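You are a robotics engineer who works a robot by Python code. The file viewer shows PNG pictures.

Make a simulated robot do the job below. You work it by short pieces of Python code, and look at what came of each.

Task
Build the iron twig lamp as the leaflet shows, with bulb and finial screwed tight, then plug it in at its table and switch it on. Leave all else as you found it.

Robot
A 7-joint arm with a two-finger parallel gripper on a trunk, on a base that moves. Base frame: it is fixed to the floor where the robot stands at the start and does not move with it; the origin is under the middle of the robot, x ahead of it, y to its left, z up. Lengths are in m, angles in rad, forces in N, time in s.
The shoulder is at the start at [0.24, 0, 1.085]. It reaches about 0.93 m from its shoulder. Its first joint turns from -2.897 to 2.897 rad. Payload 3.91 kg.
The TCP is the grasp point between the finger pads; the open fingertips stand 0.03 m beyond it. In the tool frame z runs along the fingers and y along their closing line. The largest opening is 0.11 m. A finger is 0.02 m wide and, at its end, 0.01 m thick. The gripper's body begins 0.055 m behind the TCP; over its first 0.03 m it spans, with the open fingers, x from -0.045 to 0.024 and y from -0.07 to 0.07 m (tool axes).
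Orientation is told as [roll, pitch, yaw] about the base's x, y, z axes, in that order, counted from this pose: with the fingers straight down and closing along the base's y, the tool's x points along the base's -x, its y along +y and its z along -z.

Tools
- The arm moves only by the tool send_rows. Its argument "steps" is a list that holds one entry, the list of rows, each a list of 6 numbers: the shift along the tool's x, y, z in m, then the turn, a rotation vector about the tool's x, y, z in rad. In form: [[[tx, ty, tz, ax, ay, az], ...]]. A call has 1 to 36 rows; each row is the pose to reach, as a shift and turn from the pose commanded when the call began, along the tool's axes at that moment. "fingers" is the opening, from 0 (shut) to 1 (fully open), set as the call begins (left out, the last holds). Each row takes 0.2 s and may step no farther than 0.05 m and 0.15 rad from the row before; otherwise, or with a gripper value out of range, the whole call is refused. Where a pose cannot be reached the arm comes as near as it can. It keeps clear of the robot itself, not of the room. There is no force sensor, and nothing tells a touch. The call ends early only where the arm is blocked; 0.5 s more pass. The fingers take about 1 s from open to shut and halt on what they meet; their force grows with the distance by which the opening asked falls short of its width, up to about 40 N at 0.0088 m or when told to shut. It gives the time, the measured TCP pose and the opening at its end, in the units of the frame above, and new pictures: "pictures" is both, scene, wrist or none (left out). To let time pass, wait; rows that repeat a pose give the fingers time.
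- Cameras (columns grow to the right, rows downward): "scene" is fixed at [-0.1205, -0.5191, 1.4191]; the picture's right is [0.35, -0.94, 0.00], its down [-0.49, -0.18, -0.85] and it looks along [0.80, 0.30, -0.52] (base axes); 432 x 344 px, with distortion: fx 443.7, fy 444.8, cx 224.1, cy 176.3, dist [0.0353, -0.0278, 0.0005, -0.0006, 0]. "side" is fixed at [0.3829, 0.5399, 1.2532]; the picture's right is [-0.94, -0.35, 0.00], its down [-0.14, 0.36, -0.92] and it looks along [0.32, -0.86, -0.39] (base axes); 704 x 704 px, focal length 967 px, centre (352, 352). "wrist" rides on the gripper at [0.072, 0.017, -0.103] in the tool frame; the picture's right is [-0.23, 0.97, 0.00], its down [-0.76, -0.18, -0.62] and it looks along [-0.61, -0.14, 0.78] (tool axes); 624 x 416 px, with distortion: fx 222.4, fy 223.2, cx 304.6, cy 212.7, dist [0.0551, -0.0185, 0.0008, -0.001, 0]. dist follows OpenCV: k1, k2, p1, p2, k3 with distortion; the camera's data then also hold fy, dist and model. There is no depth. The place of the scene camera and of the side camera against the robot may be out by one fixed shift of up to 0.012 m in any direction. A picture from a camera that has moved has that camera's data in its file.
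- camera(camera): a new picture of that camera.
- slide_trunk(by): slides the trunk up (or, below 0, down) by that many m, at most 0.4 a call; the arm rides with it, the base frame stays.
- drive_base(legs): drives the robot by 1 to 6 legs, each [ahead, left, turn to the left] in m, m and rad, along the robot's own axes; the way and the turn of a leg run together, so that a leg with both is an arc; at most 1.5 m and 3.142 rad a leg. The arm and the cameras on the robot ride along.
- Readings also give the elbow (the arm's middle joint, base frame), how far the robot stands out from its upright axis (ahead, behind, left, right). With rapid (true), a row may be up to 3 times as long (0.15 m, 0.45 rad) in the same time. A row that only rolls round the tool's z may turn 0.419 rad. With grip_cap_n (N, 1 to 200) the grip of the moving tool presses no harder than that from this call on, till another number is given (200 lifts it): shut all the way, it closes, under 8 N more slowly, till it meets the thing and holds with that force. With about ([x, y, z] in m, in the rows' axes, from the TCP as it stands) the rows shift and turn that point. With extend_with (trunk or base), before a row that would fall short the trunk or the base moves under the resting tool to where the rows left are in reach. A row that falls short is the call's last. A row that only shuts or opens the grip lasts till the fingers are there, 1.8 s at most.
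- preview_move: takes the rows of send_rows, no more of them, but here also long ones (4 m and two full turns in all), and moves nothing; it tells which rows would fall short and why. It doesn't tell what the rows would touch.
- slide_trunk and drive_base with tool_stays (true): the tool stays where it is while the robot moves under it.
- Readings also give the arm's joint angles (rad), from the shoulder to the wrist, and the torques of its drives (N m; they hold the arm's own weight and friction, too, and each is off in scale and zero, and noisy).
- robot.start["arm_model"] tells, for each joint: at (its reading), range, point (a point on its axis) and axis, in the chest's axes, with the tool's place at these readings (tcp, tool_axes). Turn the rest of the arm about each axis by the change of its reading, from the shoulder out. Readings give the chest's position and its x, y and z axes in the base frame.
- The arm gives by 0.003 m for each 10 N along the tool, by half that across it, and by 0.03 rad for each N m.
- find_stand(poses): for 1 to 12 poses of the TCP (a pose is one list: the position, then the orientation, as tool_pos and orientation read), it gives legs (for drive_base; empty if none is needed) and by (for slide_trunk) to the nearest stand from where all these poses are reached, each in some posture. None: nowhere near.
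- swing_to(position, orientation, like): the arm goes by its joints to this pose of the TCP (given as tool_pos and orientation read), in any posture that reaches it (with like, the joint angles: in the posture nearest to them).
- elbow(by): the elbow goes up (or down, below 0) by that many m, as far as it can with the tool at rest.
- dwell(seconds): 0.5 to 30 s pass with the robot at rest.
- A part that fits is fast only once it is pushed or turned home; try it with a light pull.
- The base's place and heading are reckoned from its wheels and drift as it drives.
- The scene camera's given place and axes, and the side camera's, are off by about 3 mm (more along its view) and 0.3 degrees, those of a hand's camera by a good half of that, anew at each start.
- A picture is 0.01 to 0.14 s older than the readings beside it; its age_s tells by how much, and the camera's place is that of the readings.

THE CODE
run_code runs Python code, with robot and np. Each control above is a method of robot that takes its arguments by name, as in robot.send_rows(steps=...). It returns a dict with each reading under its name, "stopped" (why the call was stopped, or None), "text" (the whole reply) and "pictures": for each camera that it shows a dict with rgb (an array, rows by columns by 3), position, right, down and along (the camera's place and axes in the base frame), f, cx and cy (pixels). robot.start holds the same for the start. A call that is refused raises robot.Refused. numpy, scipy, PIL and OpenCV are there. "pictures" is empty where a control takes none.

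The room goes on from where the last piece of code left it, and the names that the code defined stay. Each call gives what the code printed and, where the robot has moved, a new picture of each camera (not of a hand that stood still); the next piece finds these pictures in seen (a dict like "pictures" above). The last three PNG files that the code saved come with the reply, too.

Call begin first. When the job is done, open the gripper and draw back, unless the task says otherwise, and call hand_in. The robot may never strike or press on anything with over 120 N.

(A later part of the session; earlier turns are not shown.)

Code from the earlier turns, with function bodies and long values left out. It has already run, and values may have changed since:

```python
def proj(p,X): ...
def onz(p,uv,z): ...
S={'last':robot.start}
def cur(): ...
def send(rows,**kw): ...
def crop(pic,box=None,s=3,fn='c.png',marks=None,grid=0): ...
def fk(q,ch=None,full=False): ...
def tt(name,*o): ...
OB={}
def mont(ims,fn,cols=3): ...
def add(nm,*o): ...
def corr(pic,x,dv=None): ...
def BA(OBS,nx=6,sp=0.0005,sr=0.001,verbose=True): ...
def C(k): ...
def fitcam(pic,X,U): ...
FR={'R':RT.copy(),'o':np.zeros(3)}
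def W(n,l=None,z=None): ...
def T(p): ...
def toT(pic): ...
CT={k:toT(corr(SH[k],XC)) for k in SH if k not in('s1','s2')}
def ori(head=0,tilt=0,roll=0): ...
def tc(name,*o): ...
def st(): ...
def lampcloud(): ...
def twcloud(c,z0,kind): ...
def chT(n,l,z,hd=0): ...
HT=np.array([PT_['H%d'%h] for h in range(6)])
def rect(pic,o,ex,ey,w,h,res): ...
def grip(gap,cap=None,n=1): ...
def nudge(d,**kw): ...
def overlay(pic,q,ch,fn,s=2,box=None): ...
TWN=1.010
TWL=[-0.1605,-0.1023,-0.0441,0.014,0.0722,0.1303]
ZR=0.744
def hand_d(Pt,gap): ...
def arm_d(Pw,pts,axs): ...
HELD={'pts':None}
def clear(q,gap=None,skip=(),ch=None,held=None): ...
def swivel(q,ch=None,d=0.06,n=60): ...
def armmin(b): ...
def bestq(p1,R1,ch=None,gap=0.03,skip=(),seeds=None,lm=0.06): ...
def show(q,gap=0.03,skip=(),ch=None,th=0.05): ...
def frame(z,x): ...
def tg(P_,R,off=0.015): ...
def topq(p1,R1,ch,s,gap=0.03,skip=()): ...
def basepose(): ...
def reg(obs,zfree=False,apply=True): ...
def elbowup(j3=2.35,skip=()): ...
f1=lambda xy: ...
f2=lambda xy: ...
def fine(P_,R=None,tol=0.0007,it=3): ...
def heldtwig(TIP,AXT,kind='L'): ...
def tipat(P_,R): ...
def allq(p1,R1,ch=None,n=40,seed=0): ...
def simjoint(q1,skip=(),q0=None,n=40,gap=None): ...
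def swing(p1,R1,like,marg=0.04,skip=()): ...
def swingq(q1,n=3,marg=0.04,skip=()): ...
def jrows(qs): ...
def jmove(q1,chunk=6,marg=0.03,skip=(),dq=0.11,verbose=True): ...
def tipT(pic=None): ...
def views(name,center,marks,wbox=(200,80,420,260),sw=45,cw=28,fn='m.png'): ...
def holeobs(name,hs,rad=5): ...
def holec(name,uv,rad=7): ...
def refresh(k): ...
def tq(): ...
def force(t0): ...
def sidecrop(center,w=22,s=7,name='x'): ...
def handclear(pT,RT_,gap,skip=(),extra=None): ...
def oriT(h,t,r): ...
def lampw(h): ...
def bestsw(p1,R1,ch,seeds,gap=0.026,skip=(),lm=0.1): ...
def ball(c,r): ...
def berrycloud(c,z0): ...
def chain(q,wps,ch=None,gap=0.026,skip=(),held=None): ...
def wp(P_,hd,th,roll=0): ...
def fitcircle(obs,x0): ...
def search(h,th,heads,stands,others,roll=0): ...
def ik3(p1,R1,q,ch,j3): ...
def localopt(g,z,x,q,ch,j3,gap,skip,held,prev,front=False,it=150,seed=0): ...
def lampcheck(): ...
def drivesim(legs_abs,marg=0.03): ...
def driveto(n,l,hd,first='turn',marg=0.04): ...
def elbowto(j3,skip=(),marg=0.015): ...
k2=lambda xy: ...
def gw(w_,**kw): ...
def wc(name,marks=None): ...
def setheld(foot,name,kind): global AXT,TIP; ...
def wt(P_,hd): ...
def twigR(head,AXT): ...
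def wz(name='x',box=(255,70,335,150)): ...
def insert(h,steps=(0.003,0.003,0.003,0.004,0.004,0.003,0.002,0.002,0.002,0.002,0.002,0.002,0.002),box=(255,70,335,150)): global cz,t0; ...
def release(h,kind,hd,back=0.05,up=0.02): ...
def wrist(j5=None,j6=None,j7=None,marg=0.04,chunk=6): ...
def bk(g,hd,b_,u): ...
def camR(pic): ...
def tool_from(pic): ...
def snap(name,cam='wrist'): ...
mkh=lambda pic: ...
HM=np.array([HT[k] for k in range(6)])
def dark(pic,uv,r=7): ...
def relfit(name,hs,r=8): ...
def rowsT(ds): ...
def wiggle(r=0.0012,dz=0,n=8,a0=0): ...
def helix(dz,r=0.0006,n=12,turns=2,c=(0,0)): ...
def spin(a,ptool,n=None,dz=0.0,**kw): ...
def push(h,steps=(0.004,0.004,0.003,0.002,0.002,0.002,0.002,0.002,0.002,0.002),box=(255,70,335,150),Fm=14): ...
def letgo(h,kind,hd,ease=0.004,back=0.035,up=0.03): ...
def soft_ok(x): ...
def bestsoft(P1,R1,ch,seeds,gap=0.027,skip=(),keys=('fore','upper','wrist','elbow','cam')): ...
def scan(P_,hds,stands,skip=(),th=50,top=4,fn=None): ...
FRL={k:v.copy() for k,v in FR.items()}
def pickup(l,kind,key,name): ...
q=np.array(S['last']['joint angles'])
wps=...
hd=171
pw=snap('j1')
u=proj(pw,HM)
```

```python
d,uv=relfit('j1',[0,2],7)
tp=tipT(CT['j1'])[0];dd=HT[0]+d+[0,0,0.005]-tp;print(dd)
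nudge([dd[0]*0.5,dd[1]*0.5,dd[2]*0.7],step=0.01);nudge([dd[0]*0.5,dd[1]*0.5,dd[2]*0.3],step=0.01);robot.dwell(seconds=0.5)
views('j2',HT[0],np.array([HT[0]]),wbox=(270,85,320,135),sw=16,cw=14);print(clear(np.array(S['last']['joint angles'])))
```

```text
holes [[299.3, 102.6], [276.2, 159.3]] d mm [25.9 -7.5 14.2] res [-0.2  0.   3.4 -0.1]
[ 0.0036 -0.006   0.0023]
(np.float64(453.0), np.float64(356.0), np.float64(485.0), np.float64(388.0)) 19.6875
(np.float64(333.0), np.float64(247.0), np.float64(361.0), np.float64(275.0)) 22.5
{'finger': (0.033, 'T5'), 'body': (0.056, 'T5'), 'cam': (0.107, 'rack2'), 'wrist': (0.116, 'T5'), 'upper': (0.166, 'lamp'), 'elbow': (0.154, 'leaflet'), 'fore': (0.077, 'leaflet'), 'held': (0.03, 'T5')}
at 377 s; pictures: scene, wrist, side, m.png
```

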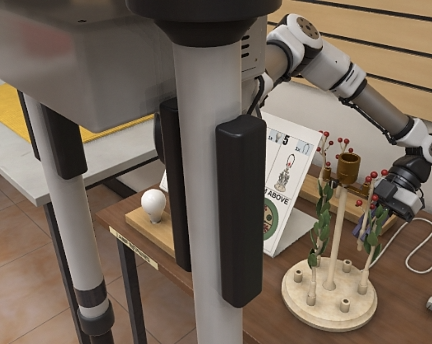

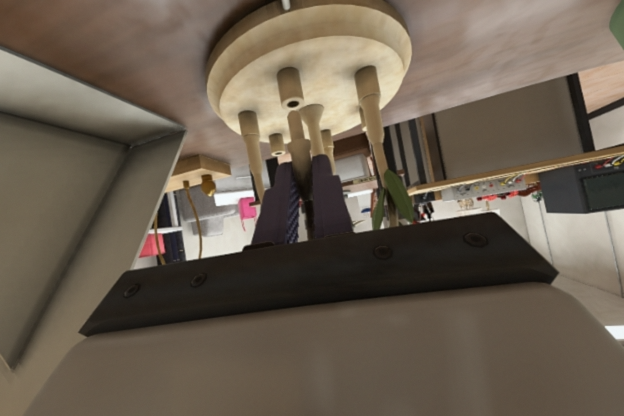

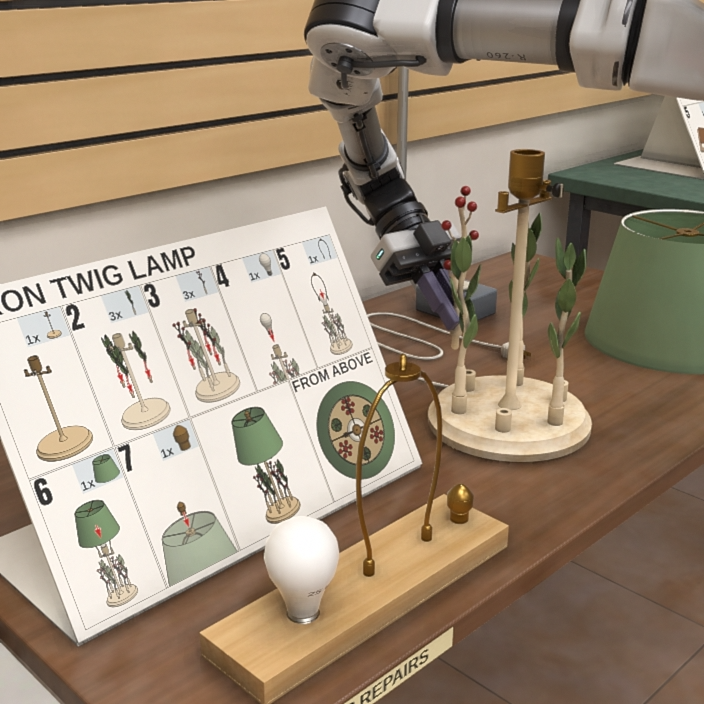

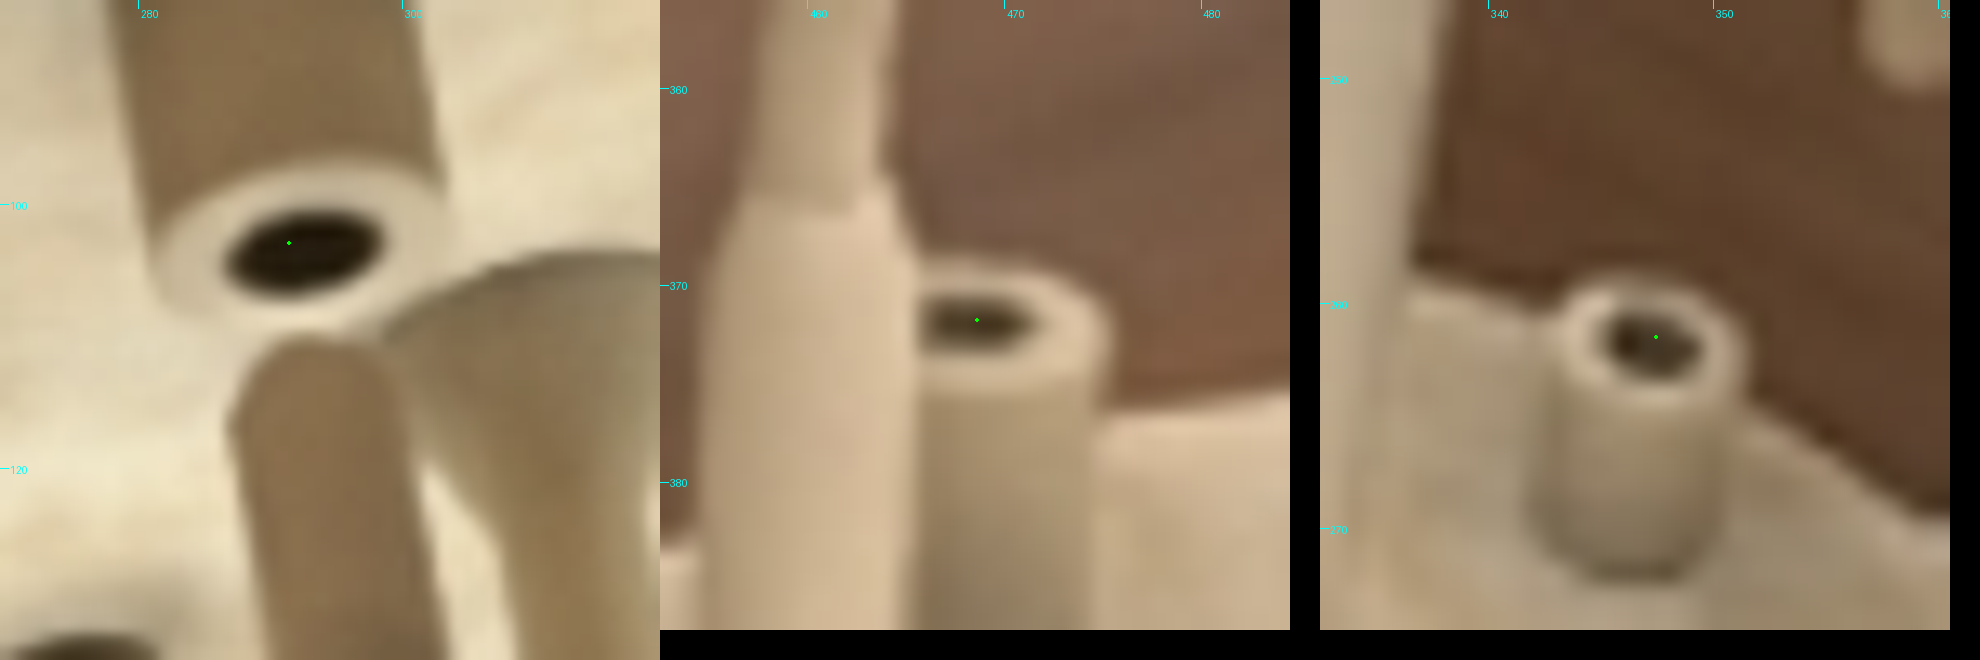

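```python
def hover(name,h,up=0.005,r=6,bias=(0,0)):
    pic=CT[name];uv=dark(pic,proj(pic,HT[h]),r);X=onz(pic,uv,HT[h][2]);d=X-HT[h];print('hole',np.round(uv,1),np.round(d*1000,1))
    if np.linalg.norm(d)>0.008: raise Exception('hole far off')
    dd=X+[bias[0],bias[1],up]-tipT(pic)[0];print(dd)
    send(rowsT([dd*[0.3,0.3,0.4],dd*[0.6,0.6,0.7],dd*[1,1,0.8],dd,dd]));robot.dwell(seconds=0.5)
hover('j2',0)
views('j3',HT[0],np.array([HT[0]]),wbox=(270,85,320,135),sw=16,cw=14);print(clear(np.array(S['last']['joint angles'])))
```

```text
hole [292.5 103.6] [-1.3 -0.4  0. ]
[-0.0273  0.0067 -0.0154]
(np.float64(453.0), np.float64(356.0), np.float64(485.0), np.float64(388.0)) 19.6875
(np.float64(333.0), np.float64(247.0), np.float64(361.0), np.float64(275.0)) 22.5
{'finger': (0.024, 'T5'), 'body': (0.028, 'T5'), 'cam': (0.095, 'rack2'), 'wrist': (0.091, 'T5'), 'upper': (0.168, 'lamp'), 'elbow': (0.153, 'leaflet'), 'fore': (0.063, 'leaflet'), 'held': (0.018, 'T5')}
at 378 s; pictures: scene, wrist, side, m.png
```

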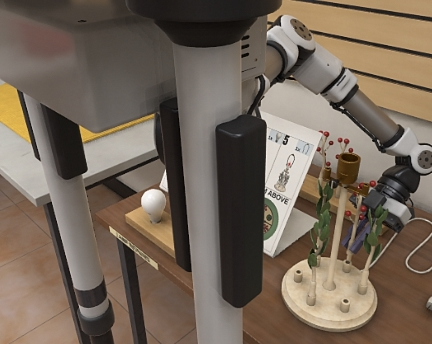

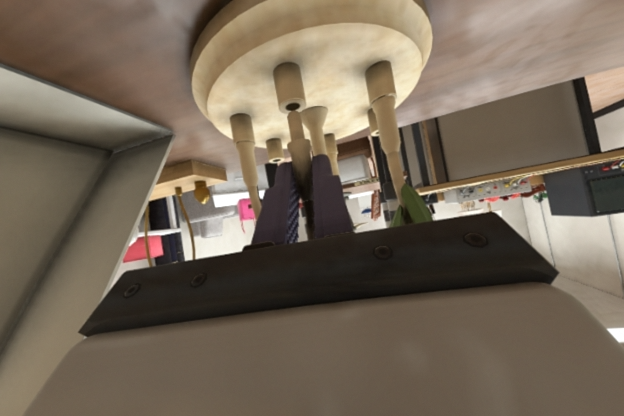

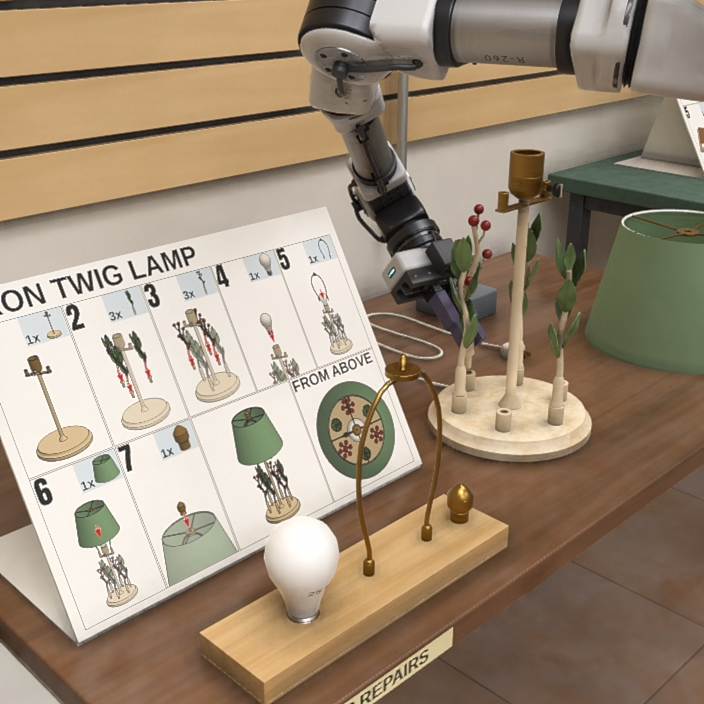

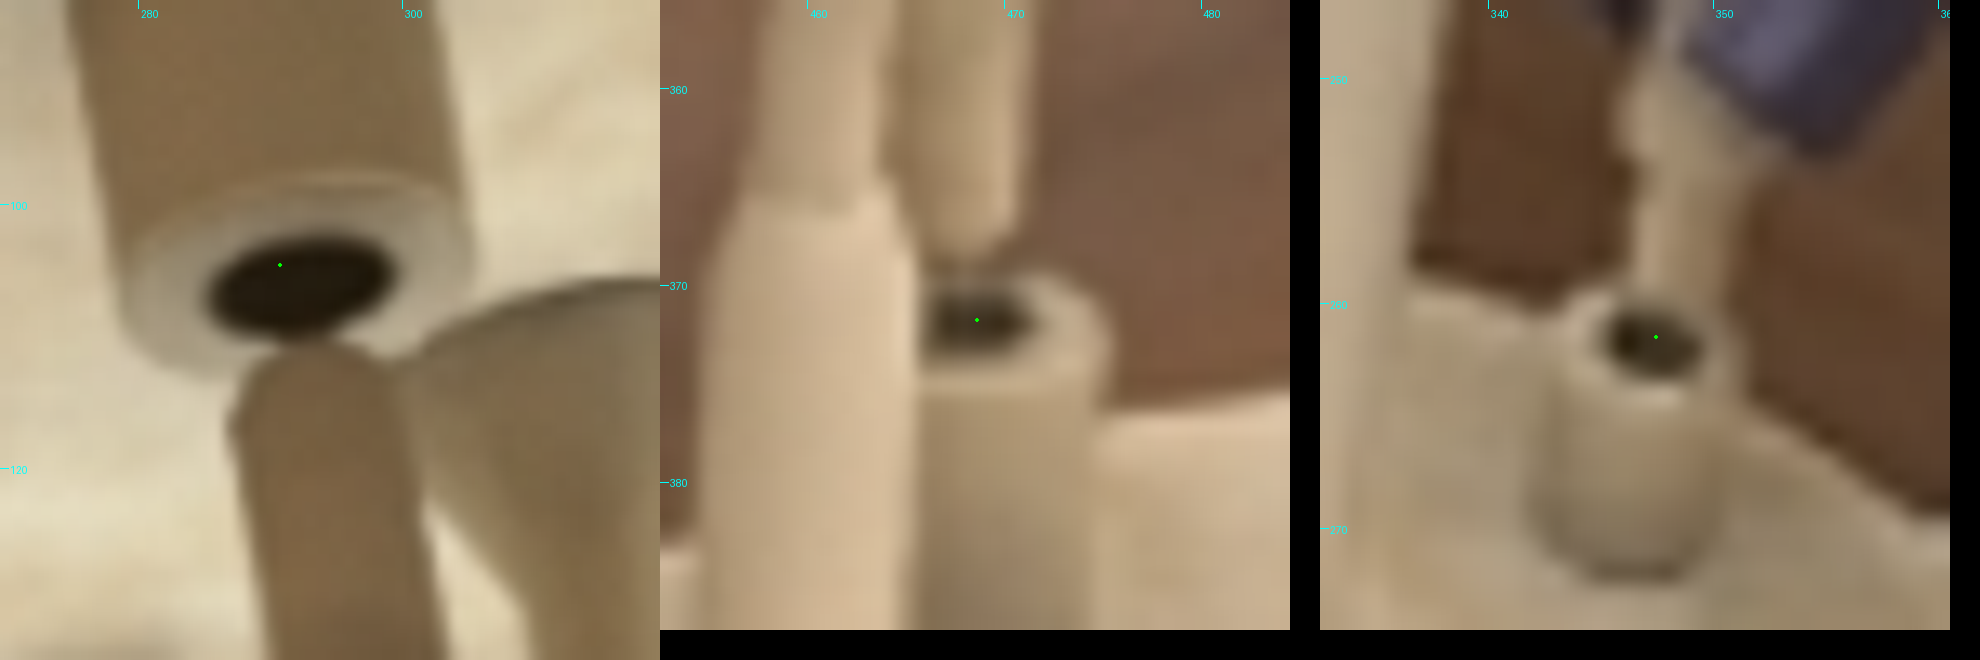

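```python
send(rowsT([[-0.0018,0,0],[-0.0018,0,-0.002],[-0.0018,0,-0.002]]));t0=tq();im0=wz()
nudge([0,0,-0.006],step=0.0015);print(tipT()[0]-HT[0],force(t0)[0]);mont([im0,wz()],'a.png',2)
views('j4',HT[0],np.array([HT[0]]),wbox=(270,85,320,135),sw=16,cw=14)
```

```text
[ 0.0001 -0.0007 -0.0031] [ 0.8 -0.1  0.5]
(np.float64(453.0), np.float64(356.0), np.float64(485.0), np.float64(388.0)) 19.6875
(np.float64(333.0), np.float64(247.0), np.float64(361.0), np.float64(275.0)) 22.5
at 380 s; pictures: scene, wrist, side, a.png, m.png
```

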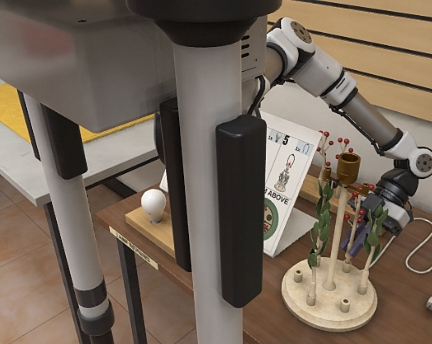

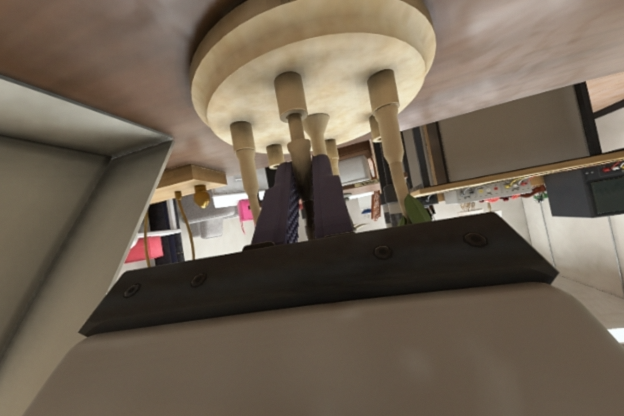

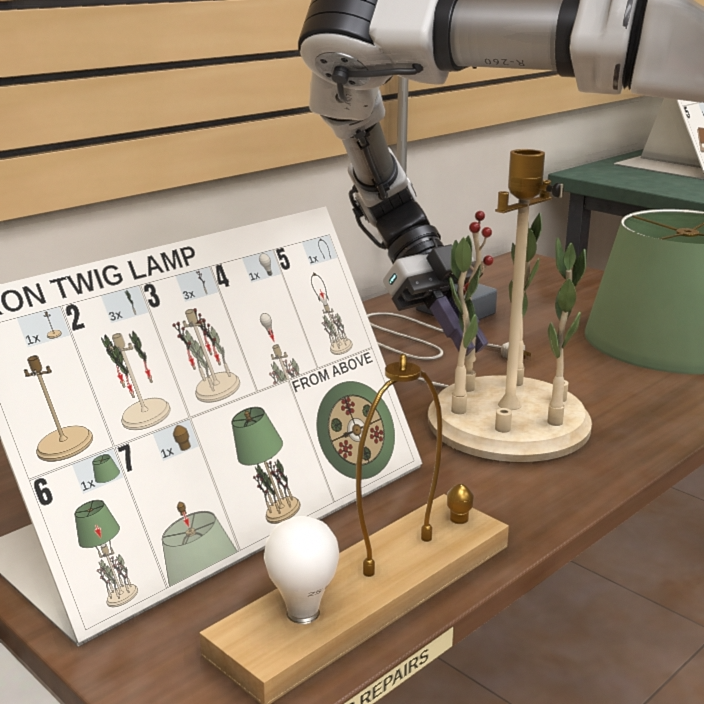

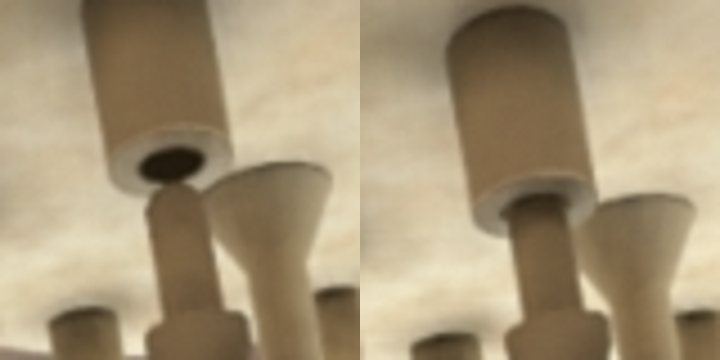

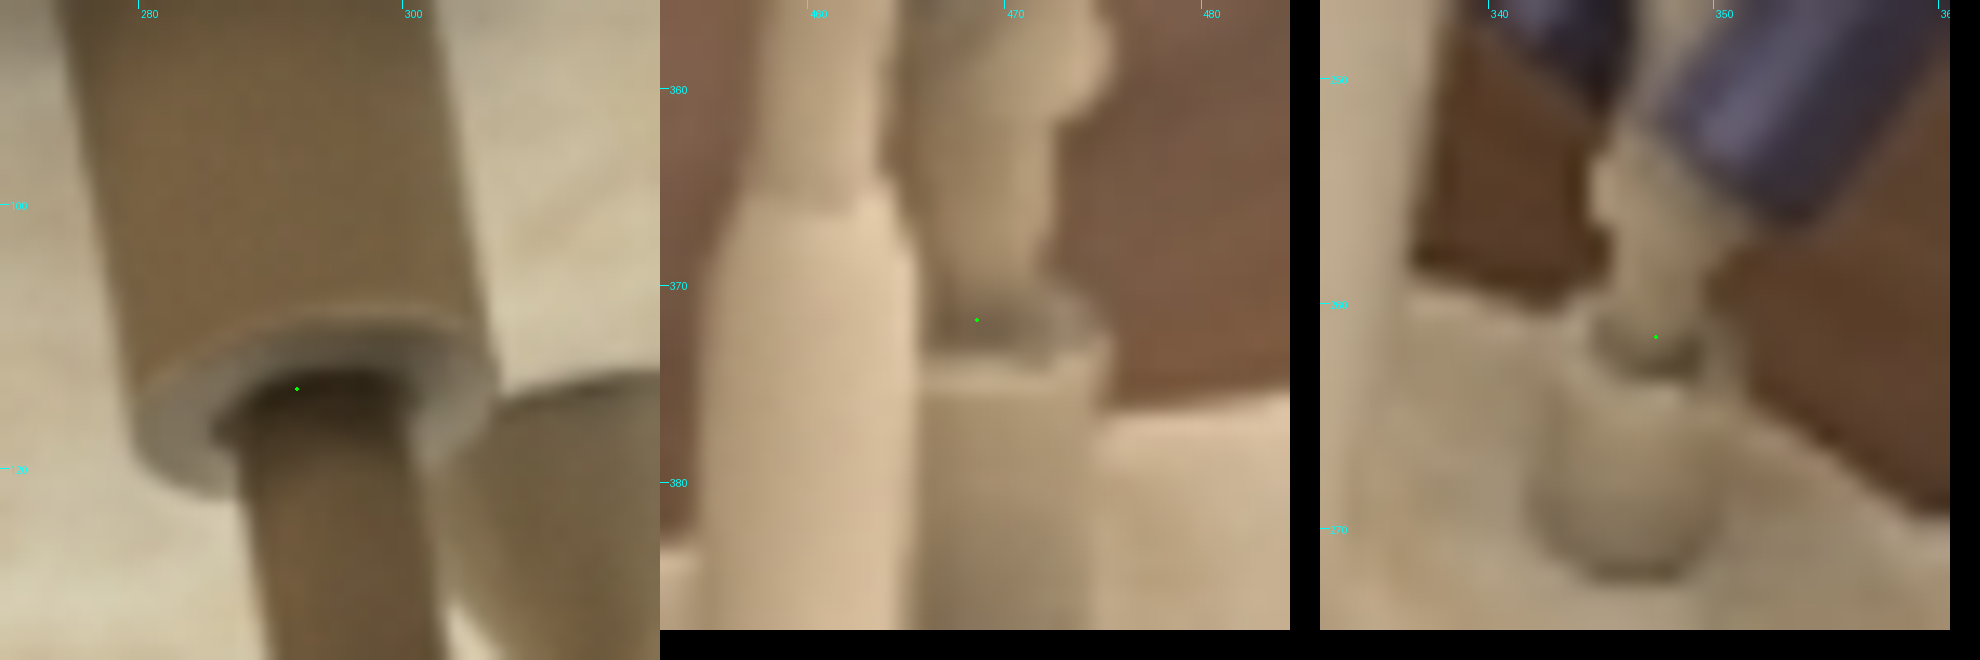

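```python
push(0)
```

```text
0.004 [-0.0021  0.0005 -0.0079] [ 0.4 -0.2  0.6] (0.055, 'leaflet')
0.008 [-0.0014 -0.0006 -0.011 ] [ 0.7 -0.6  0.1] (0.052, 'leaflet')
0.011 [-0.0012  0.0004 -0.0142] [ 0.1 -1.3  0.1] (0.05, 'leaflet')
0.013 [-0.0004  0.0002 -0.0163] [-0.1 -0.9  0.4] (0.048, 'leaflet')
0.015 [-0.0008  0.0003 -0.0176] [ 0.1 -0.5  0.2] (0.046, 'leaflet')
0.017 [-0.0013 -0.001  -0.0185] [-0.4 -1.  -0.3] (0.04, 'leaflet')
0.019 [-0.0014 -0.0009 -0.0185] [ 0.1  0.9 11.1] (0.042, 'leaflet')
0.021 [-0.0012 -0.0009 -0.0186] [-1.8  1.6 20.2] (0.041, 'leaflet')
at 384 s; pictures: scene, wrist, side, m.png
```

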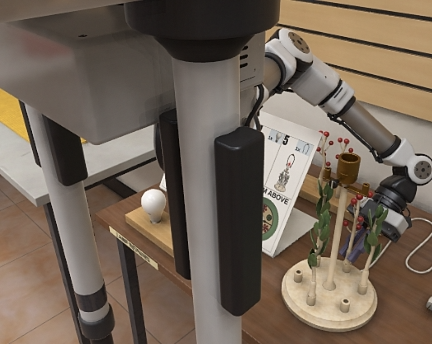

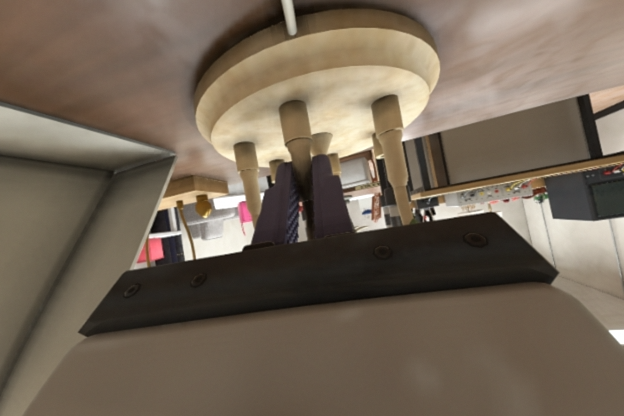

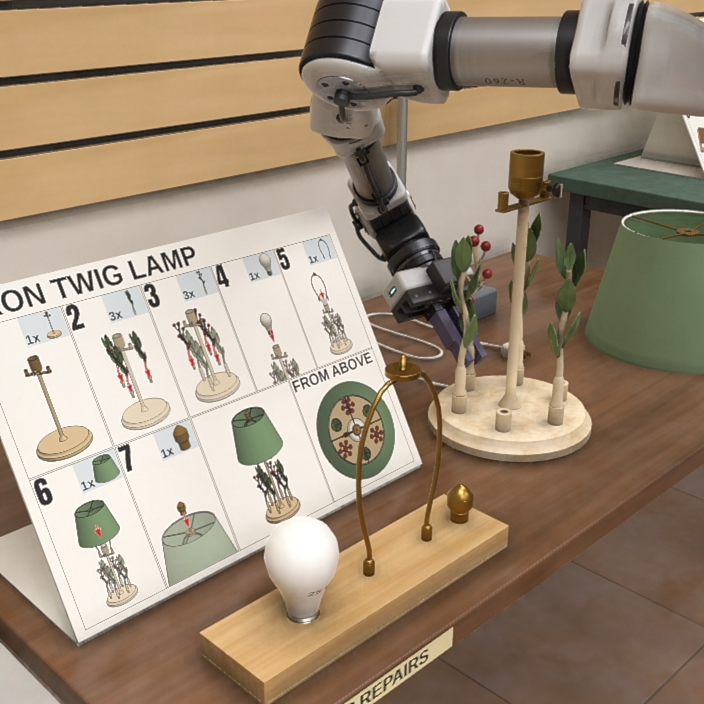

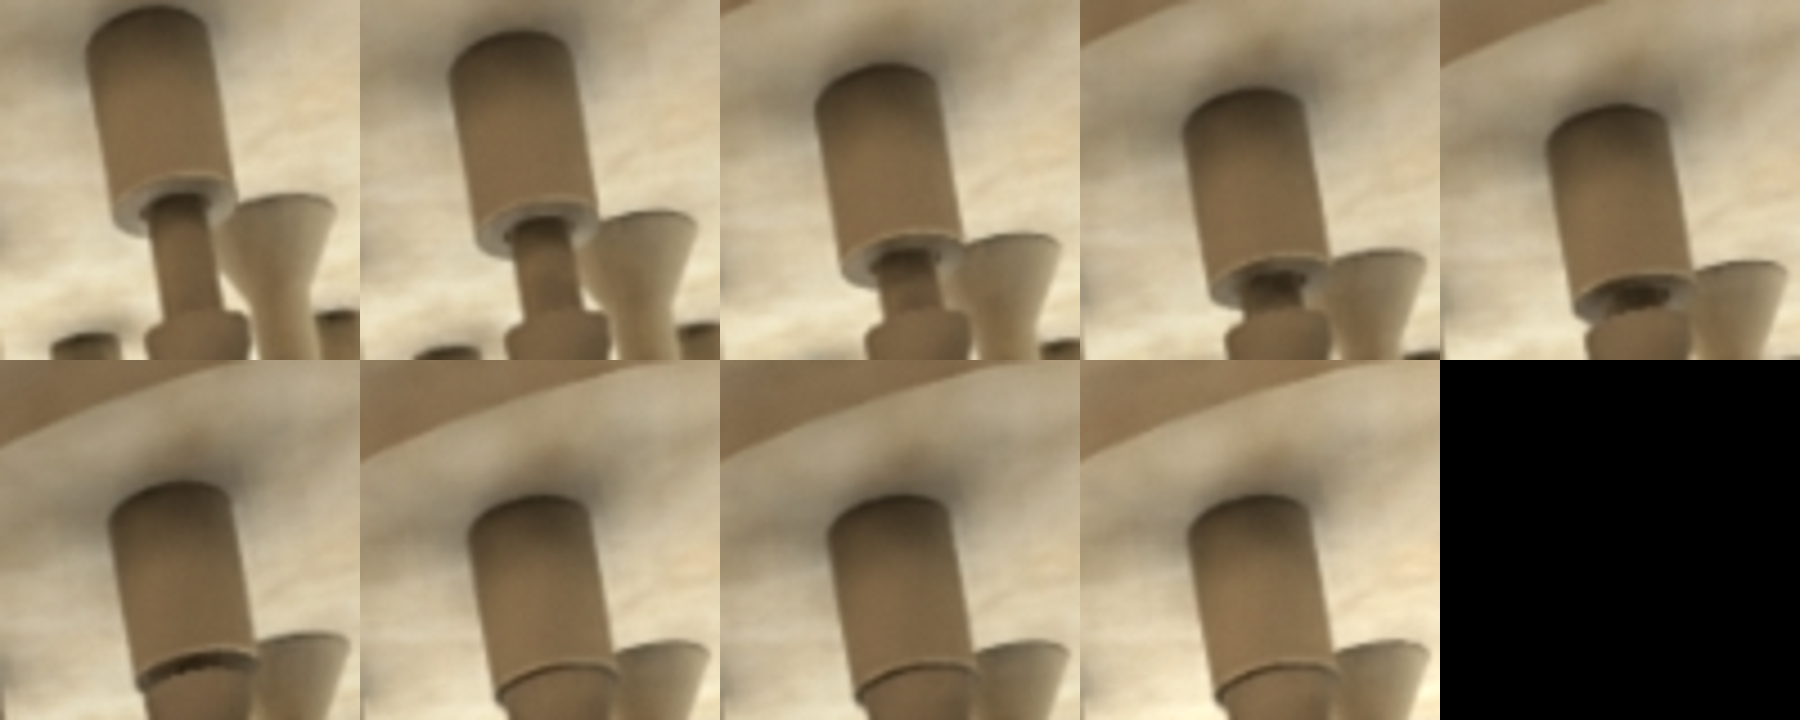

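```python
im=letgo(0,'B',171,ease=0.004,back=0.04,up=0.02);im.save('a.png')
p,R=cur();P0=T(p)
gw((P0+[0.025,-0.004,0.02],R),marg=0.008,step=0.015);gw((P0+[0.04,-0.02,0.12],ori(171,45,0)),marg=0.012)
for i,sk in((2,[]),(3,['tw3'])):
    print('twig',i+1);res=[]
    for s in((0.2,-0.28,0),(0.2,-0.33,0),(0.2,-0.38,0)):
        for hd in(65,75,85,95):
            b_=bestsoft(*wp(np.array([TWN,TWL[i],ZR+0.024]),hd,50),chT(s[0],s[1],1.16,s[2]),[[-0.72,1.51,2.27,1.16,-1.02,-1.4,-2.29]],skip=['rack2']+sk)
            if b_: res.append((b_[0][0],s,hd,b_))
    for r_ in sorted(res,key=lambda r_:-r_[0])[:5]:print(*r_[1:])
```

```text
[-0.2 -0.3  5.8]
[ 0.834 -0.22   0.823] [-0.414, 1.632, 2.218, 1.421, 0.82, 1.641, -0.6] {}
[ 0.856 -0.224  0.843] [-0.382, 1.644, 2.197, 1.339, 0.801, 1.707, -0.572] {'finger': (0.03, 'T0')}
[ 0.874 -0.24   0.943] [-0.419, 1.822, 2.079, 1.428, 0.735, 1.749, -0.637] {}
twig 3
(0.2, -0.33, 0) 85 ((0.045, 'fore', 'leaflet'), array([-0.75,  1.52,  2.23,  1.28, -0.94, -1.43, -2.3 ]), (0.013, 'tw3'))
(0.2, -0.33, 0) 75 ((0.043, 'fore', 'leaflet'), array([-0.83,  1.54,  2.23,  1.4 , -0.81, -1.36, -2.25]), (0.013, 'tw3'))
(0.2, -0.38, 0) 75 ((0.043, 'fore', 'lamp'), array([-0.88,  1.54,  2.24,  1.34, -0.8 , -1.27, -2.18]), (0.013, 'tw3'))
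(0.2, -0.28, 0) 95 ((0.041, 'fore', 'leaflet'), array([-0.59,  1.52,  2.26,  1.17, -1.14, -1.53, -2.41]), (0.013, 'tw3'))
(0.2, -0.33, 0) 65 ((0.041, 'fore', 'leaflet'), array([-0.91,  1.54,  2.22,  1.51, -0.68, -1.28, -2.18]), (0.014, 'tw3'))
twig 4
(0.2, -0.38, 0) 85 ((0.03, 'elbow', 'lamp'), array([-0.84,  1.51,  2.25,  1.11, -0.92, -1.25, -2.14]), (0.013, 'tw4'))
(0.2, -0.38, 0) 75 ((0.027, 'fore', 'leaflet'), array([-0.93,  1.53,  2.24,  1.24, -0.79, -1.17, -2.1 ]), (0.013, 'tw4'))
(0.2, -0.33, 0) 95 ((0.024, 'fore', 'leaflet'), array([-0.72,  1.49,  2.25,  1.04, -1.06, -1.4 , -2.24]), (0.013, 'tw4'))
(0.2, -0.33, 0) 85 ((0.02, 'fore', 'leaflet'), array([-0.8 ,  1.52,  2.24,  1.2 , -0.93, -1.34, -2.22]), (0.013, 'tw4'))
(0.2, -0.38, 0) 65 ((0.018, 'fore', 'leaflet'), array([-1.01,  1.54,  2.24,  1.34, -0.66, -1.07, -2.04]), (0.014, 'tw4'))
at 390 s; pictures: scene, wrist, side, a.png
```

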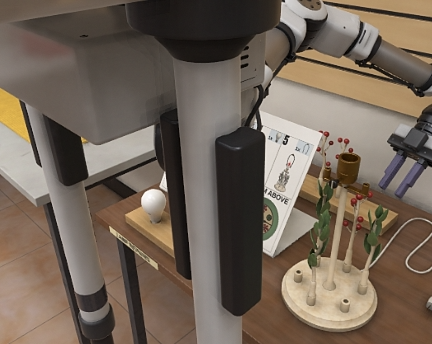

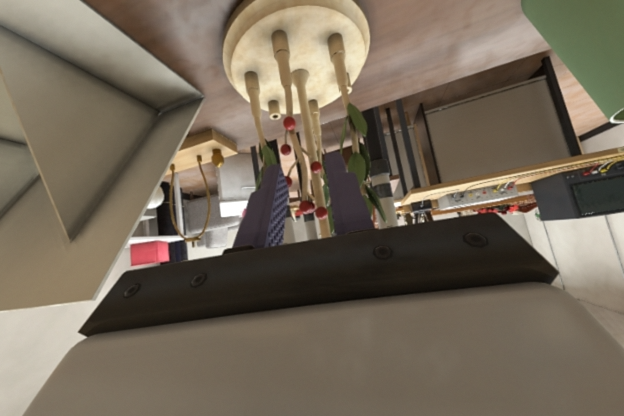

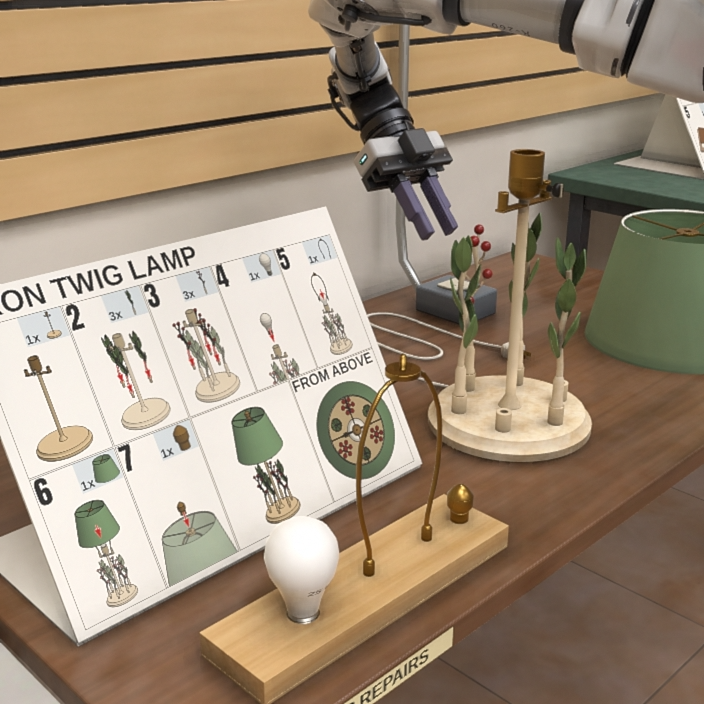

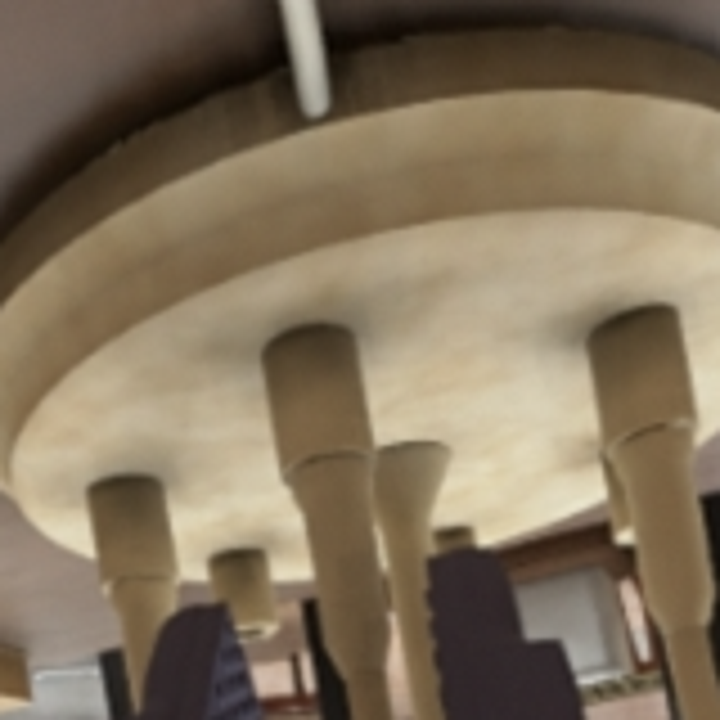

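```python
gw((np.array([0.87,-0.30,1.08]),ori(171,25,0)),marg=0.02)
q=np.array(S['last']['joint angles']);print(T(fk(q,None,True)[2]))
for P_ in([0.70,-0.38,1.10],[0.74,-0.38,1.10],[0.68,-0.40,1.06]):
    qs=chain(q,[(np.array(P_),ori(171,10,0))],gap=0.027);q1=qs[-1];print('wrist centre',np.round(T(fk(q1,None,True)[2][5]),3))
    qe=q1.copy();qe[4:]=[-0.7,-1.0,-2.0];best={}
    for t in np.linspace(0,1,25):
        for k,v in clear(q1+(qe-q1)*t,0.027).items():
            if k not in best or v[0]<best[k][0]:best[k]=v
    p_,R_=fk(qe);print(best,np.round(T(p_),3),np.round(FR['R'].T@R_[:,2],2))
```

```text
[ 0.87  -0.301  1.081] [-0.501, 1.979, 1.7, 1.606, 0.822, 1.716, -0.89] {}
[[ 0.441  -0.1483  1.2613]
 [ 0.441  -0.1483  1.1613]
 [ 0.5279 -0.1006  1.2042]
 [ 0.7491 -0.019   1.3001]
 [ 0.835  -0.1035  1.2987]
 [ 0.9558 -0.3139  1.2663]
 [ 0.9263 -0.3094  1.2029]]
ok   [ 0.7  -0.38  1.1 ] [-0.52  2.14  1.45  2.15  0.85  1.38 -1.42] elb [ 0.72 -0.03  1.36] {}
wrist centre [ 0.735 -0.385  1.302]
{'finger': (0.117, 'lamp'), 'body': (0.136, 'lamp'), 'cam': (0.226, 'lamp'), 'wrist': (0.204, 'lamp'), 'upper': (0.209, 'lamp'), 'elbow': (0.291, 'lamp'), 'fore': (0.247, 'lamp')} [ 0.902 -0.494  1.253] [ 0.81 -0.53 -0.24]
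ok   [ 0.74 -0.38  1.1 ] [-0.51  2.14  1.51  2.05  0.86  1.4  -1.31] elb [ 0.72 -0.03  1.36] {}
wrist centre [ 0.775 -0.385  1.302]
{'finger': (0.11, 'pipe'), 'body': (0.138, 'lamp'), 'cam': (0.24, 'lamp'), 'wrist': (0.208, 'lamp'), 'upper': (0.208, 'lamp'), 'elbow': (0.288, 'lamp'), 'fore': (0.25, 'lamp')} [ 0.952 -0.477  1.253] [ 0.86 -0.44 -0.24]
ok   [ 0.68 -0.4   1.06] [-0.42  2.14  1.55  2.2   0.9   1.27 -1.49] elb [ 0.73 -0.06  1.36] {}
wrist centre [ 0.715 -0.405  1.262]
{'finger': (0.123, 'lamp'), 'body': (0.123, 'lamp'), 'cam': (0.215, 'lamp'), 'wrist': (0.189, 'lamp'), 'upper': (0.203, 'lamp'), 'elbow': (0.276, 'lamp'), 'fore': (0.223, 'lamp')} [ 0.87  -0.521  1.193] [ 0.75 -0.57 -0.33]
at 391 s; pictures: scene, wrist, side
```

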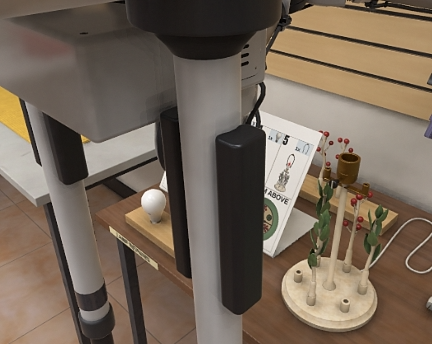

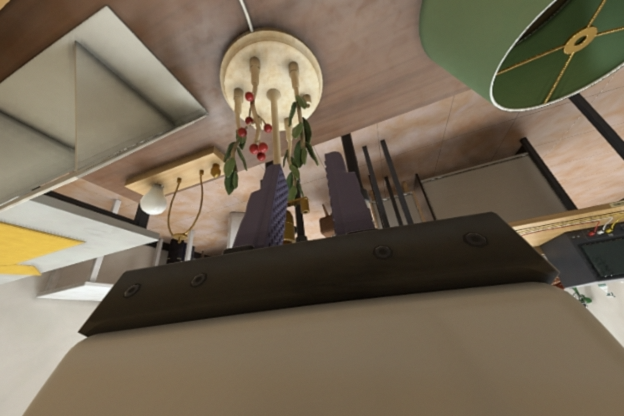

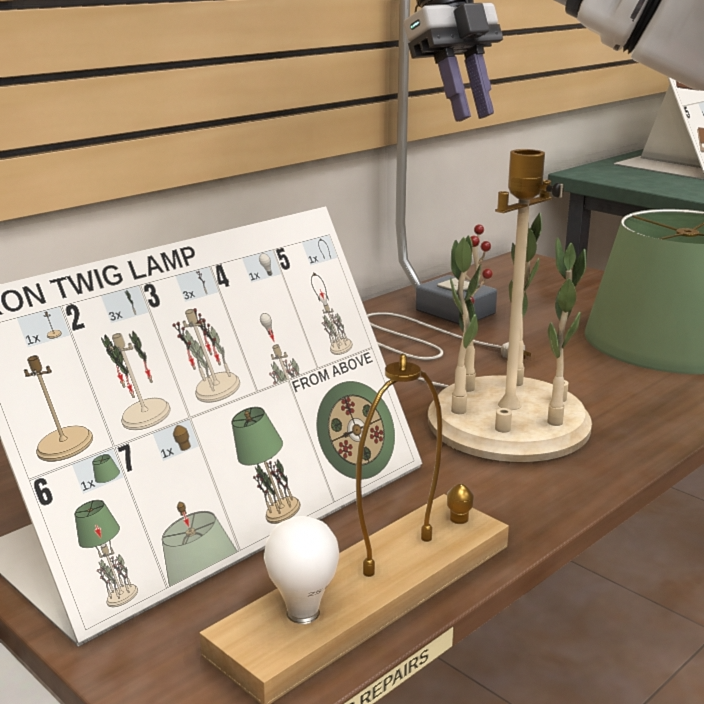

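```python
gw((np.array([0.74,-0.38,1.09]),ori(171,10,0)),marg=0.04)
wrist(j5=-0.7,j6=-1.0,j7=-2.0,marg=0.06)
q=np.array(S['last']['joint angles']);p,R=cur();print(q,T(p),FR['R'].T@R)
```

```text
[ 0.74  -0.378  1.088] [-0.482, 1.908, 1.4, 2.068, 1.021, 1.574, -1.452] {}
[-0.431, 1.693, 1.276, 2.068, 0.841, 1.107, -1.778]
[-0.38, 1.559, 1.183, 2.061, 0.689, 0.588, -2.089]
[-0.382, 1.559, 1.183, 2.063, 0.473, -0.007, -2.356]
[-0.452, 1.763, 1.307, 2.065, -0.04, -0.576, -2.529]
[-0.478, 1.895, 1.382, 2.063, -0.702, -0.918, -2.126]
[-0.478  1.895  1.382  2.063 -0.702 -0.918 -2.126] [ 0.9239 -0.5156  1.2405] [[-0.5958  0.3488  0.7235]
 [-0.3968  0.6553 -0.6427]
 [-0.6983 -0.67   -0.252 ]]
at 401 s; pictures: scene, wrist, side
```

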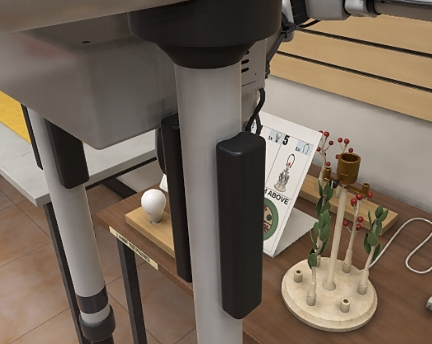

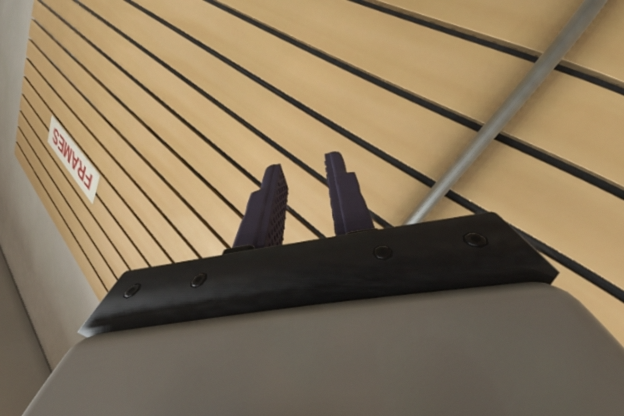

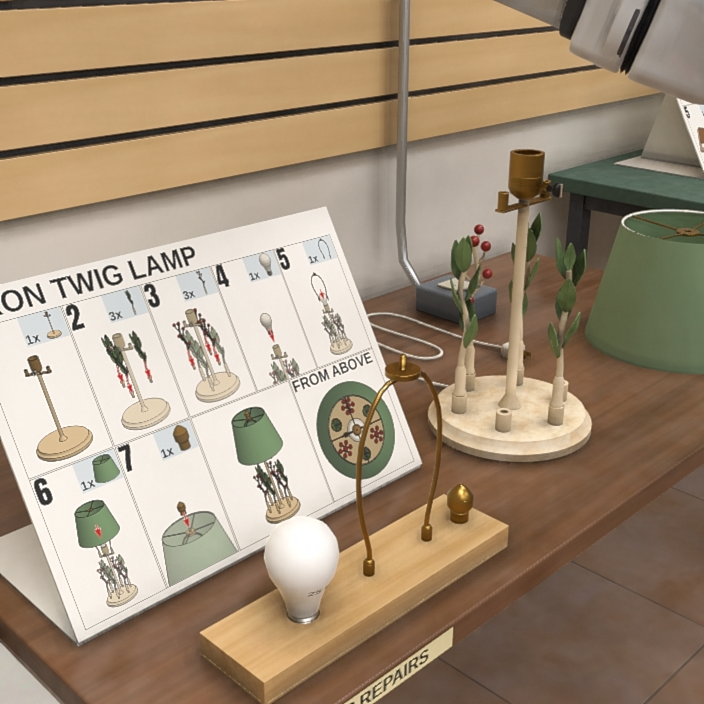

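```python
gw((np.array([0.92,-0.25,1.15]),ori(10,55,0)),marg=0.05)
driveto(0.2,-0.33,0.0)
q=np.array(S['last']['joint angles']);HD=82;g3=np.array([TWN,TWL[2],ZR+0.024])
wps=[(np.array([0.99,-0.25,1.02]),ori(55,45,0)),wp(bk(g3,HD,0.11,0.12),HD,50),wp(bk(g3,HD,0.07,0.07),HD,50),wp(bk(g3,HD,0.04,0.025),HD,50),wp(g3,HD,50)]
qs=chain(q,wps,gap=0.027,skip=['rack2'])
```

```text
[ 0.918 -0.249  1.148] [-0.826, 1.873, 1.351, 2.307, -0.988, -1.632, -1.67] {}
drive clearance {'cam': (0.094, 'lamp')}
drive None [ 0.2   -0.333  0.006]
ok   [ 0.99 -0.25  1.02] [-0.88  1.7   1.64  1.93 -0.95 -1.79 -1.96] elb [ 0.7  -0.08  1.2 ] {}
ok   [ 0.993 -0.166  0.899] [-0.82  1.52  1.84  1.63 -0.83 -1.87 -2.25] elb [ 0.71 -0.09  1.13] {}
ok   [ 0.998 -0.126  0.849] [-0.85  1.47  1.92  1.54 -0.77 -1.75 -2.22] elb [ 0.7  -0.08  1.11] {'finger': (0.033, 'tw3')}
ok   [ 1.003 -0.097  0.804] [-0.85  1.41  1.97  1.44 -0.71 -1.65 -2.21] elb [ 0.7  -0.08  1.08] {'finger': (0.018, 'tw3')}
ok   [ 1.008 -0.057  0.779] [-0.87  1.38  2.    1.34 -0.69 -1.55 -2.16] elb [ 0.69 -0.08  1.07] {'finger': (0.005, 'tw3'), 'body': (0.013, 'tw3'), 'fore': (0.028, 'leaflet')}
at 406 s; pictures: scene, wrist, side
```

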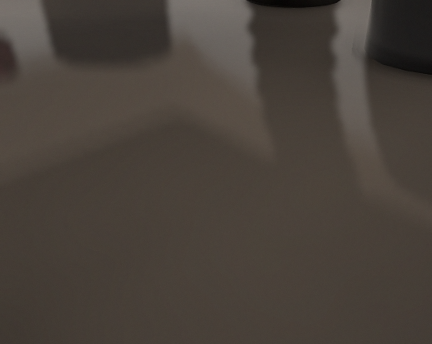

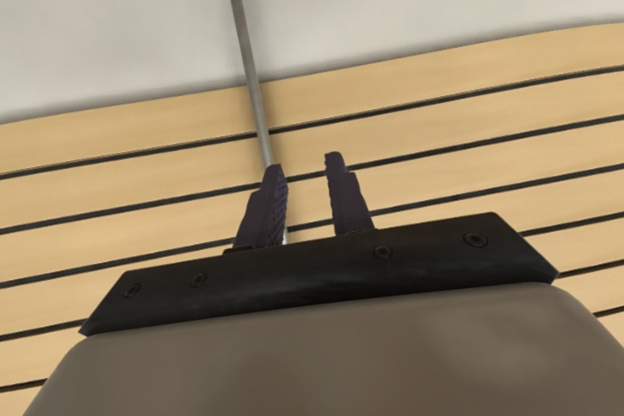

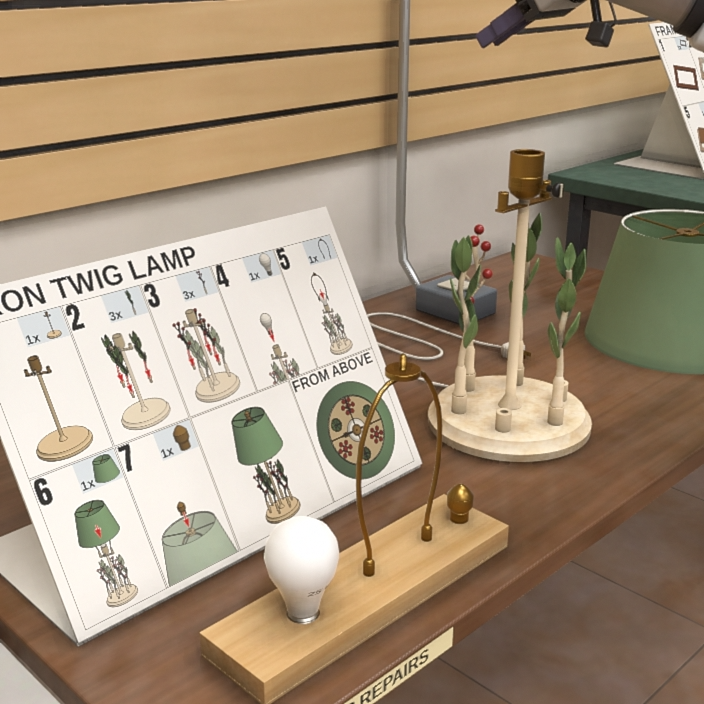

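```python
gw(wps[0],marg=0.035);gw(wps[1],marg=0.03);elbowto(2.15);gw(wps[2],marg=0.025);elbowto(2.25)
print(clear(np.array(S['last']['joint angles'])))
robot.dwell(seconds=0.5)
pw=snap('b3a');RK=np.array([[TWN,l,ZR] for l in TWL]+[[TWN,TWL[2],ZR+0.035]]);u=proj(pw,RK);print(np.round(u,1))
crop(pw,(220,0,400,180),5.5,'m.png',u,10)
```

```text
[ 0.99  -0.248  1.019] [-0.878, 1.696, 1.642, 1.932, -0.948, -1.796, -1.963] {}
[ 0.994 -0.169  0.9  ] [-0.787, 1.614, 1.923, 1.634, -0.948, -1.806, -2.311] {}
elbow by 0.063 min clearance 0.073 [-0.69  1.81  2.14  1.63 -1.17 -1.62 -2.42]
   None [-0.688, 1.808, 2.147, 1.634, -1.166, -1.613, -2.421]
[ 0.996 -0.124  0.85 ] [-0.735, 1.709, 2.187, 1.557, -1.052, -1.55, -2.377] {'finger': (0.032, 'tw3')}
{'finger': (0.032, 'tw3'), 'body': (0.078, 'tw3'), 'cam': (0.111, 'rack2'), 'wrist': (0.121, 'wall'), 'upper': (0.114, 'lamp'), 'elbow': (0.094, 'lamp'), 'fore': (0.08, 'lamp')}
[[202.4 -46.8]
 [265.6  48.3]
 [294.3  92. ]
 [310.6 116.8]
 [321.2 132.8]
 [328.7 143.9]
 [301.2 129.4]]
at 412 s; pictures: scene, wrist, side, m.png
```

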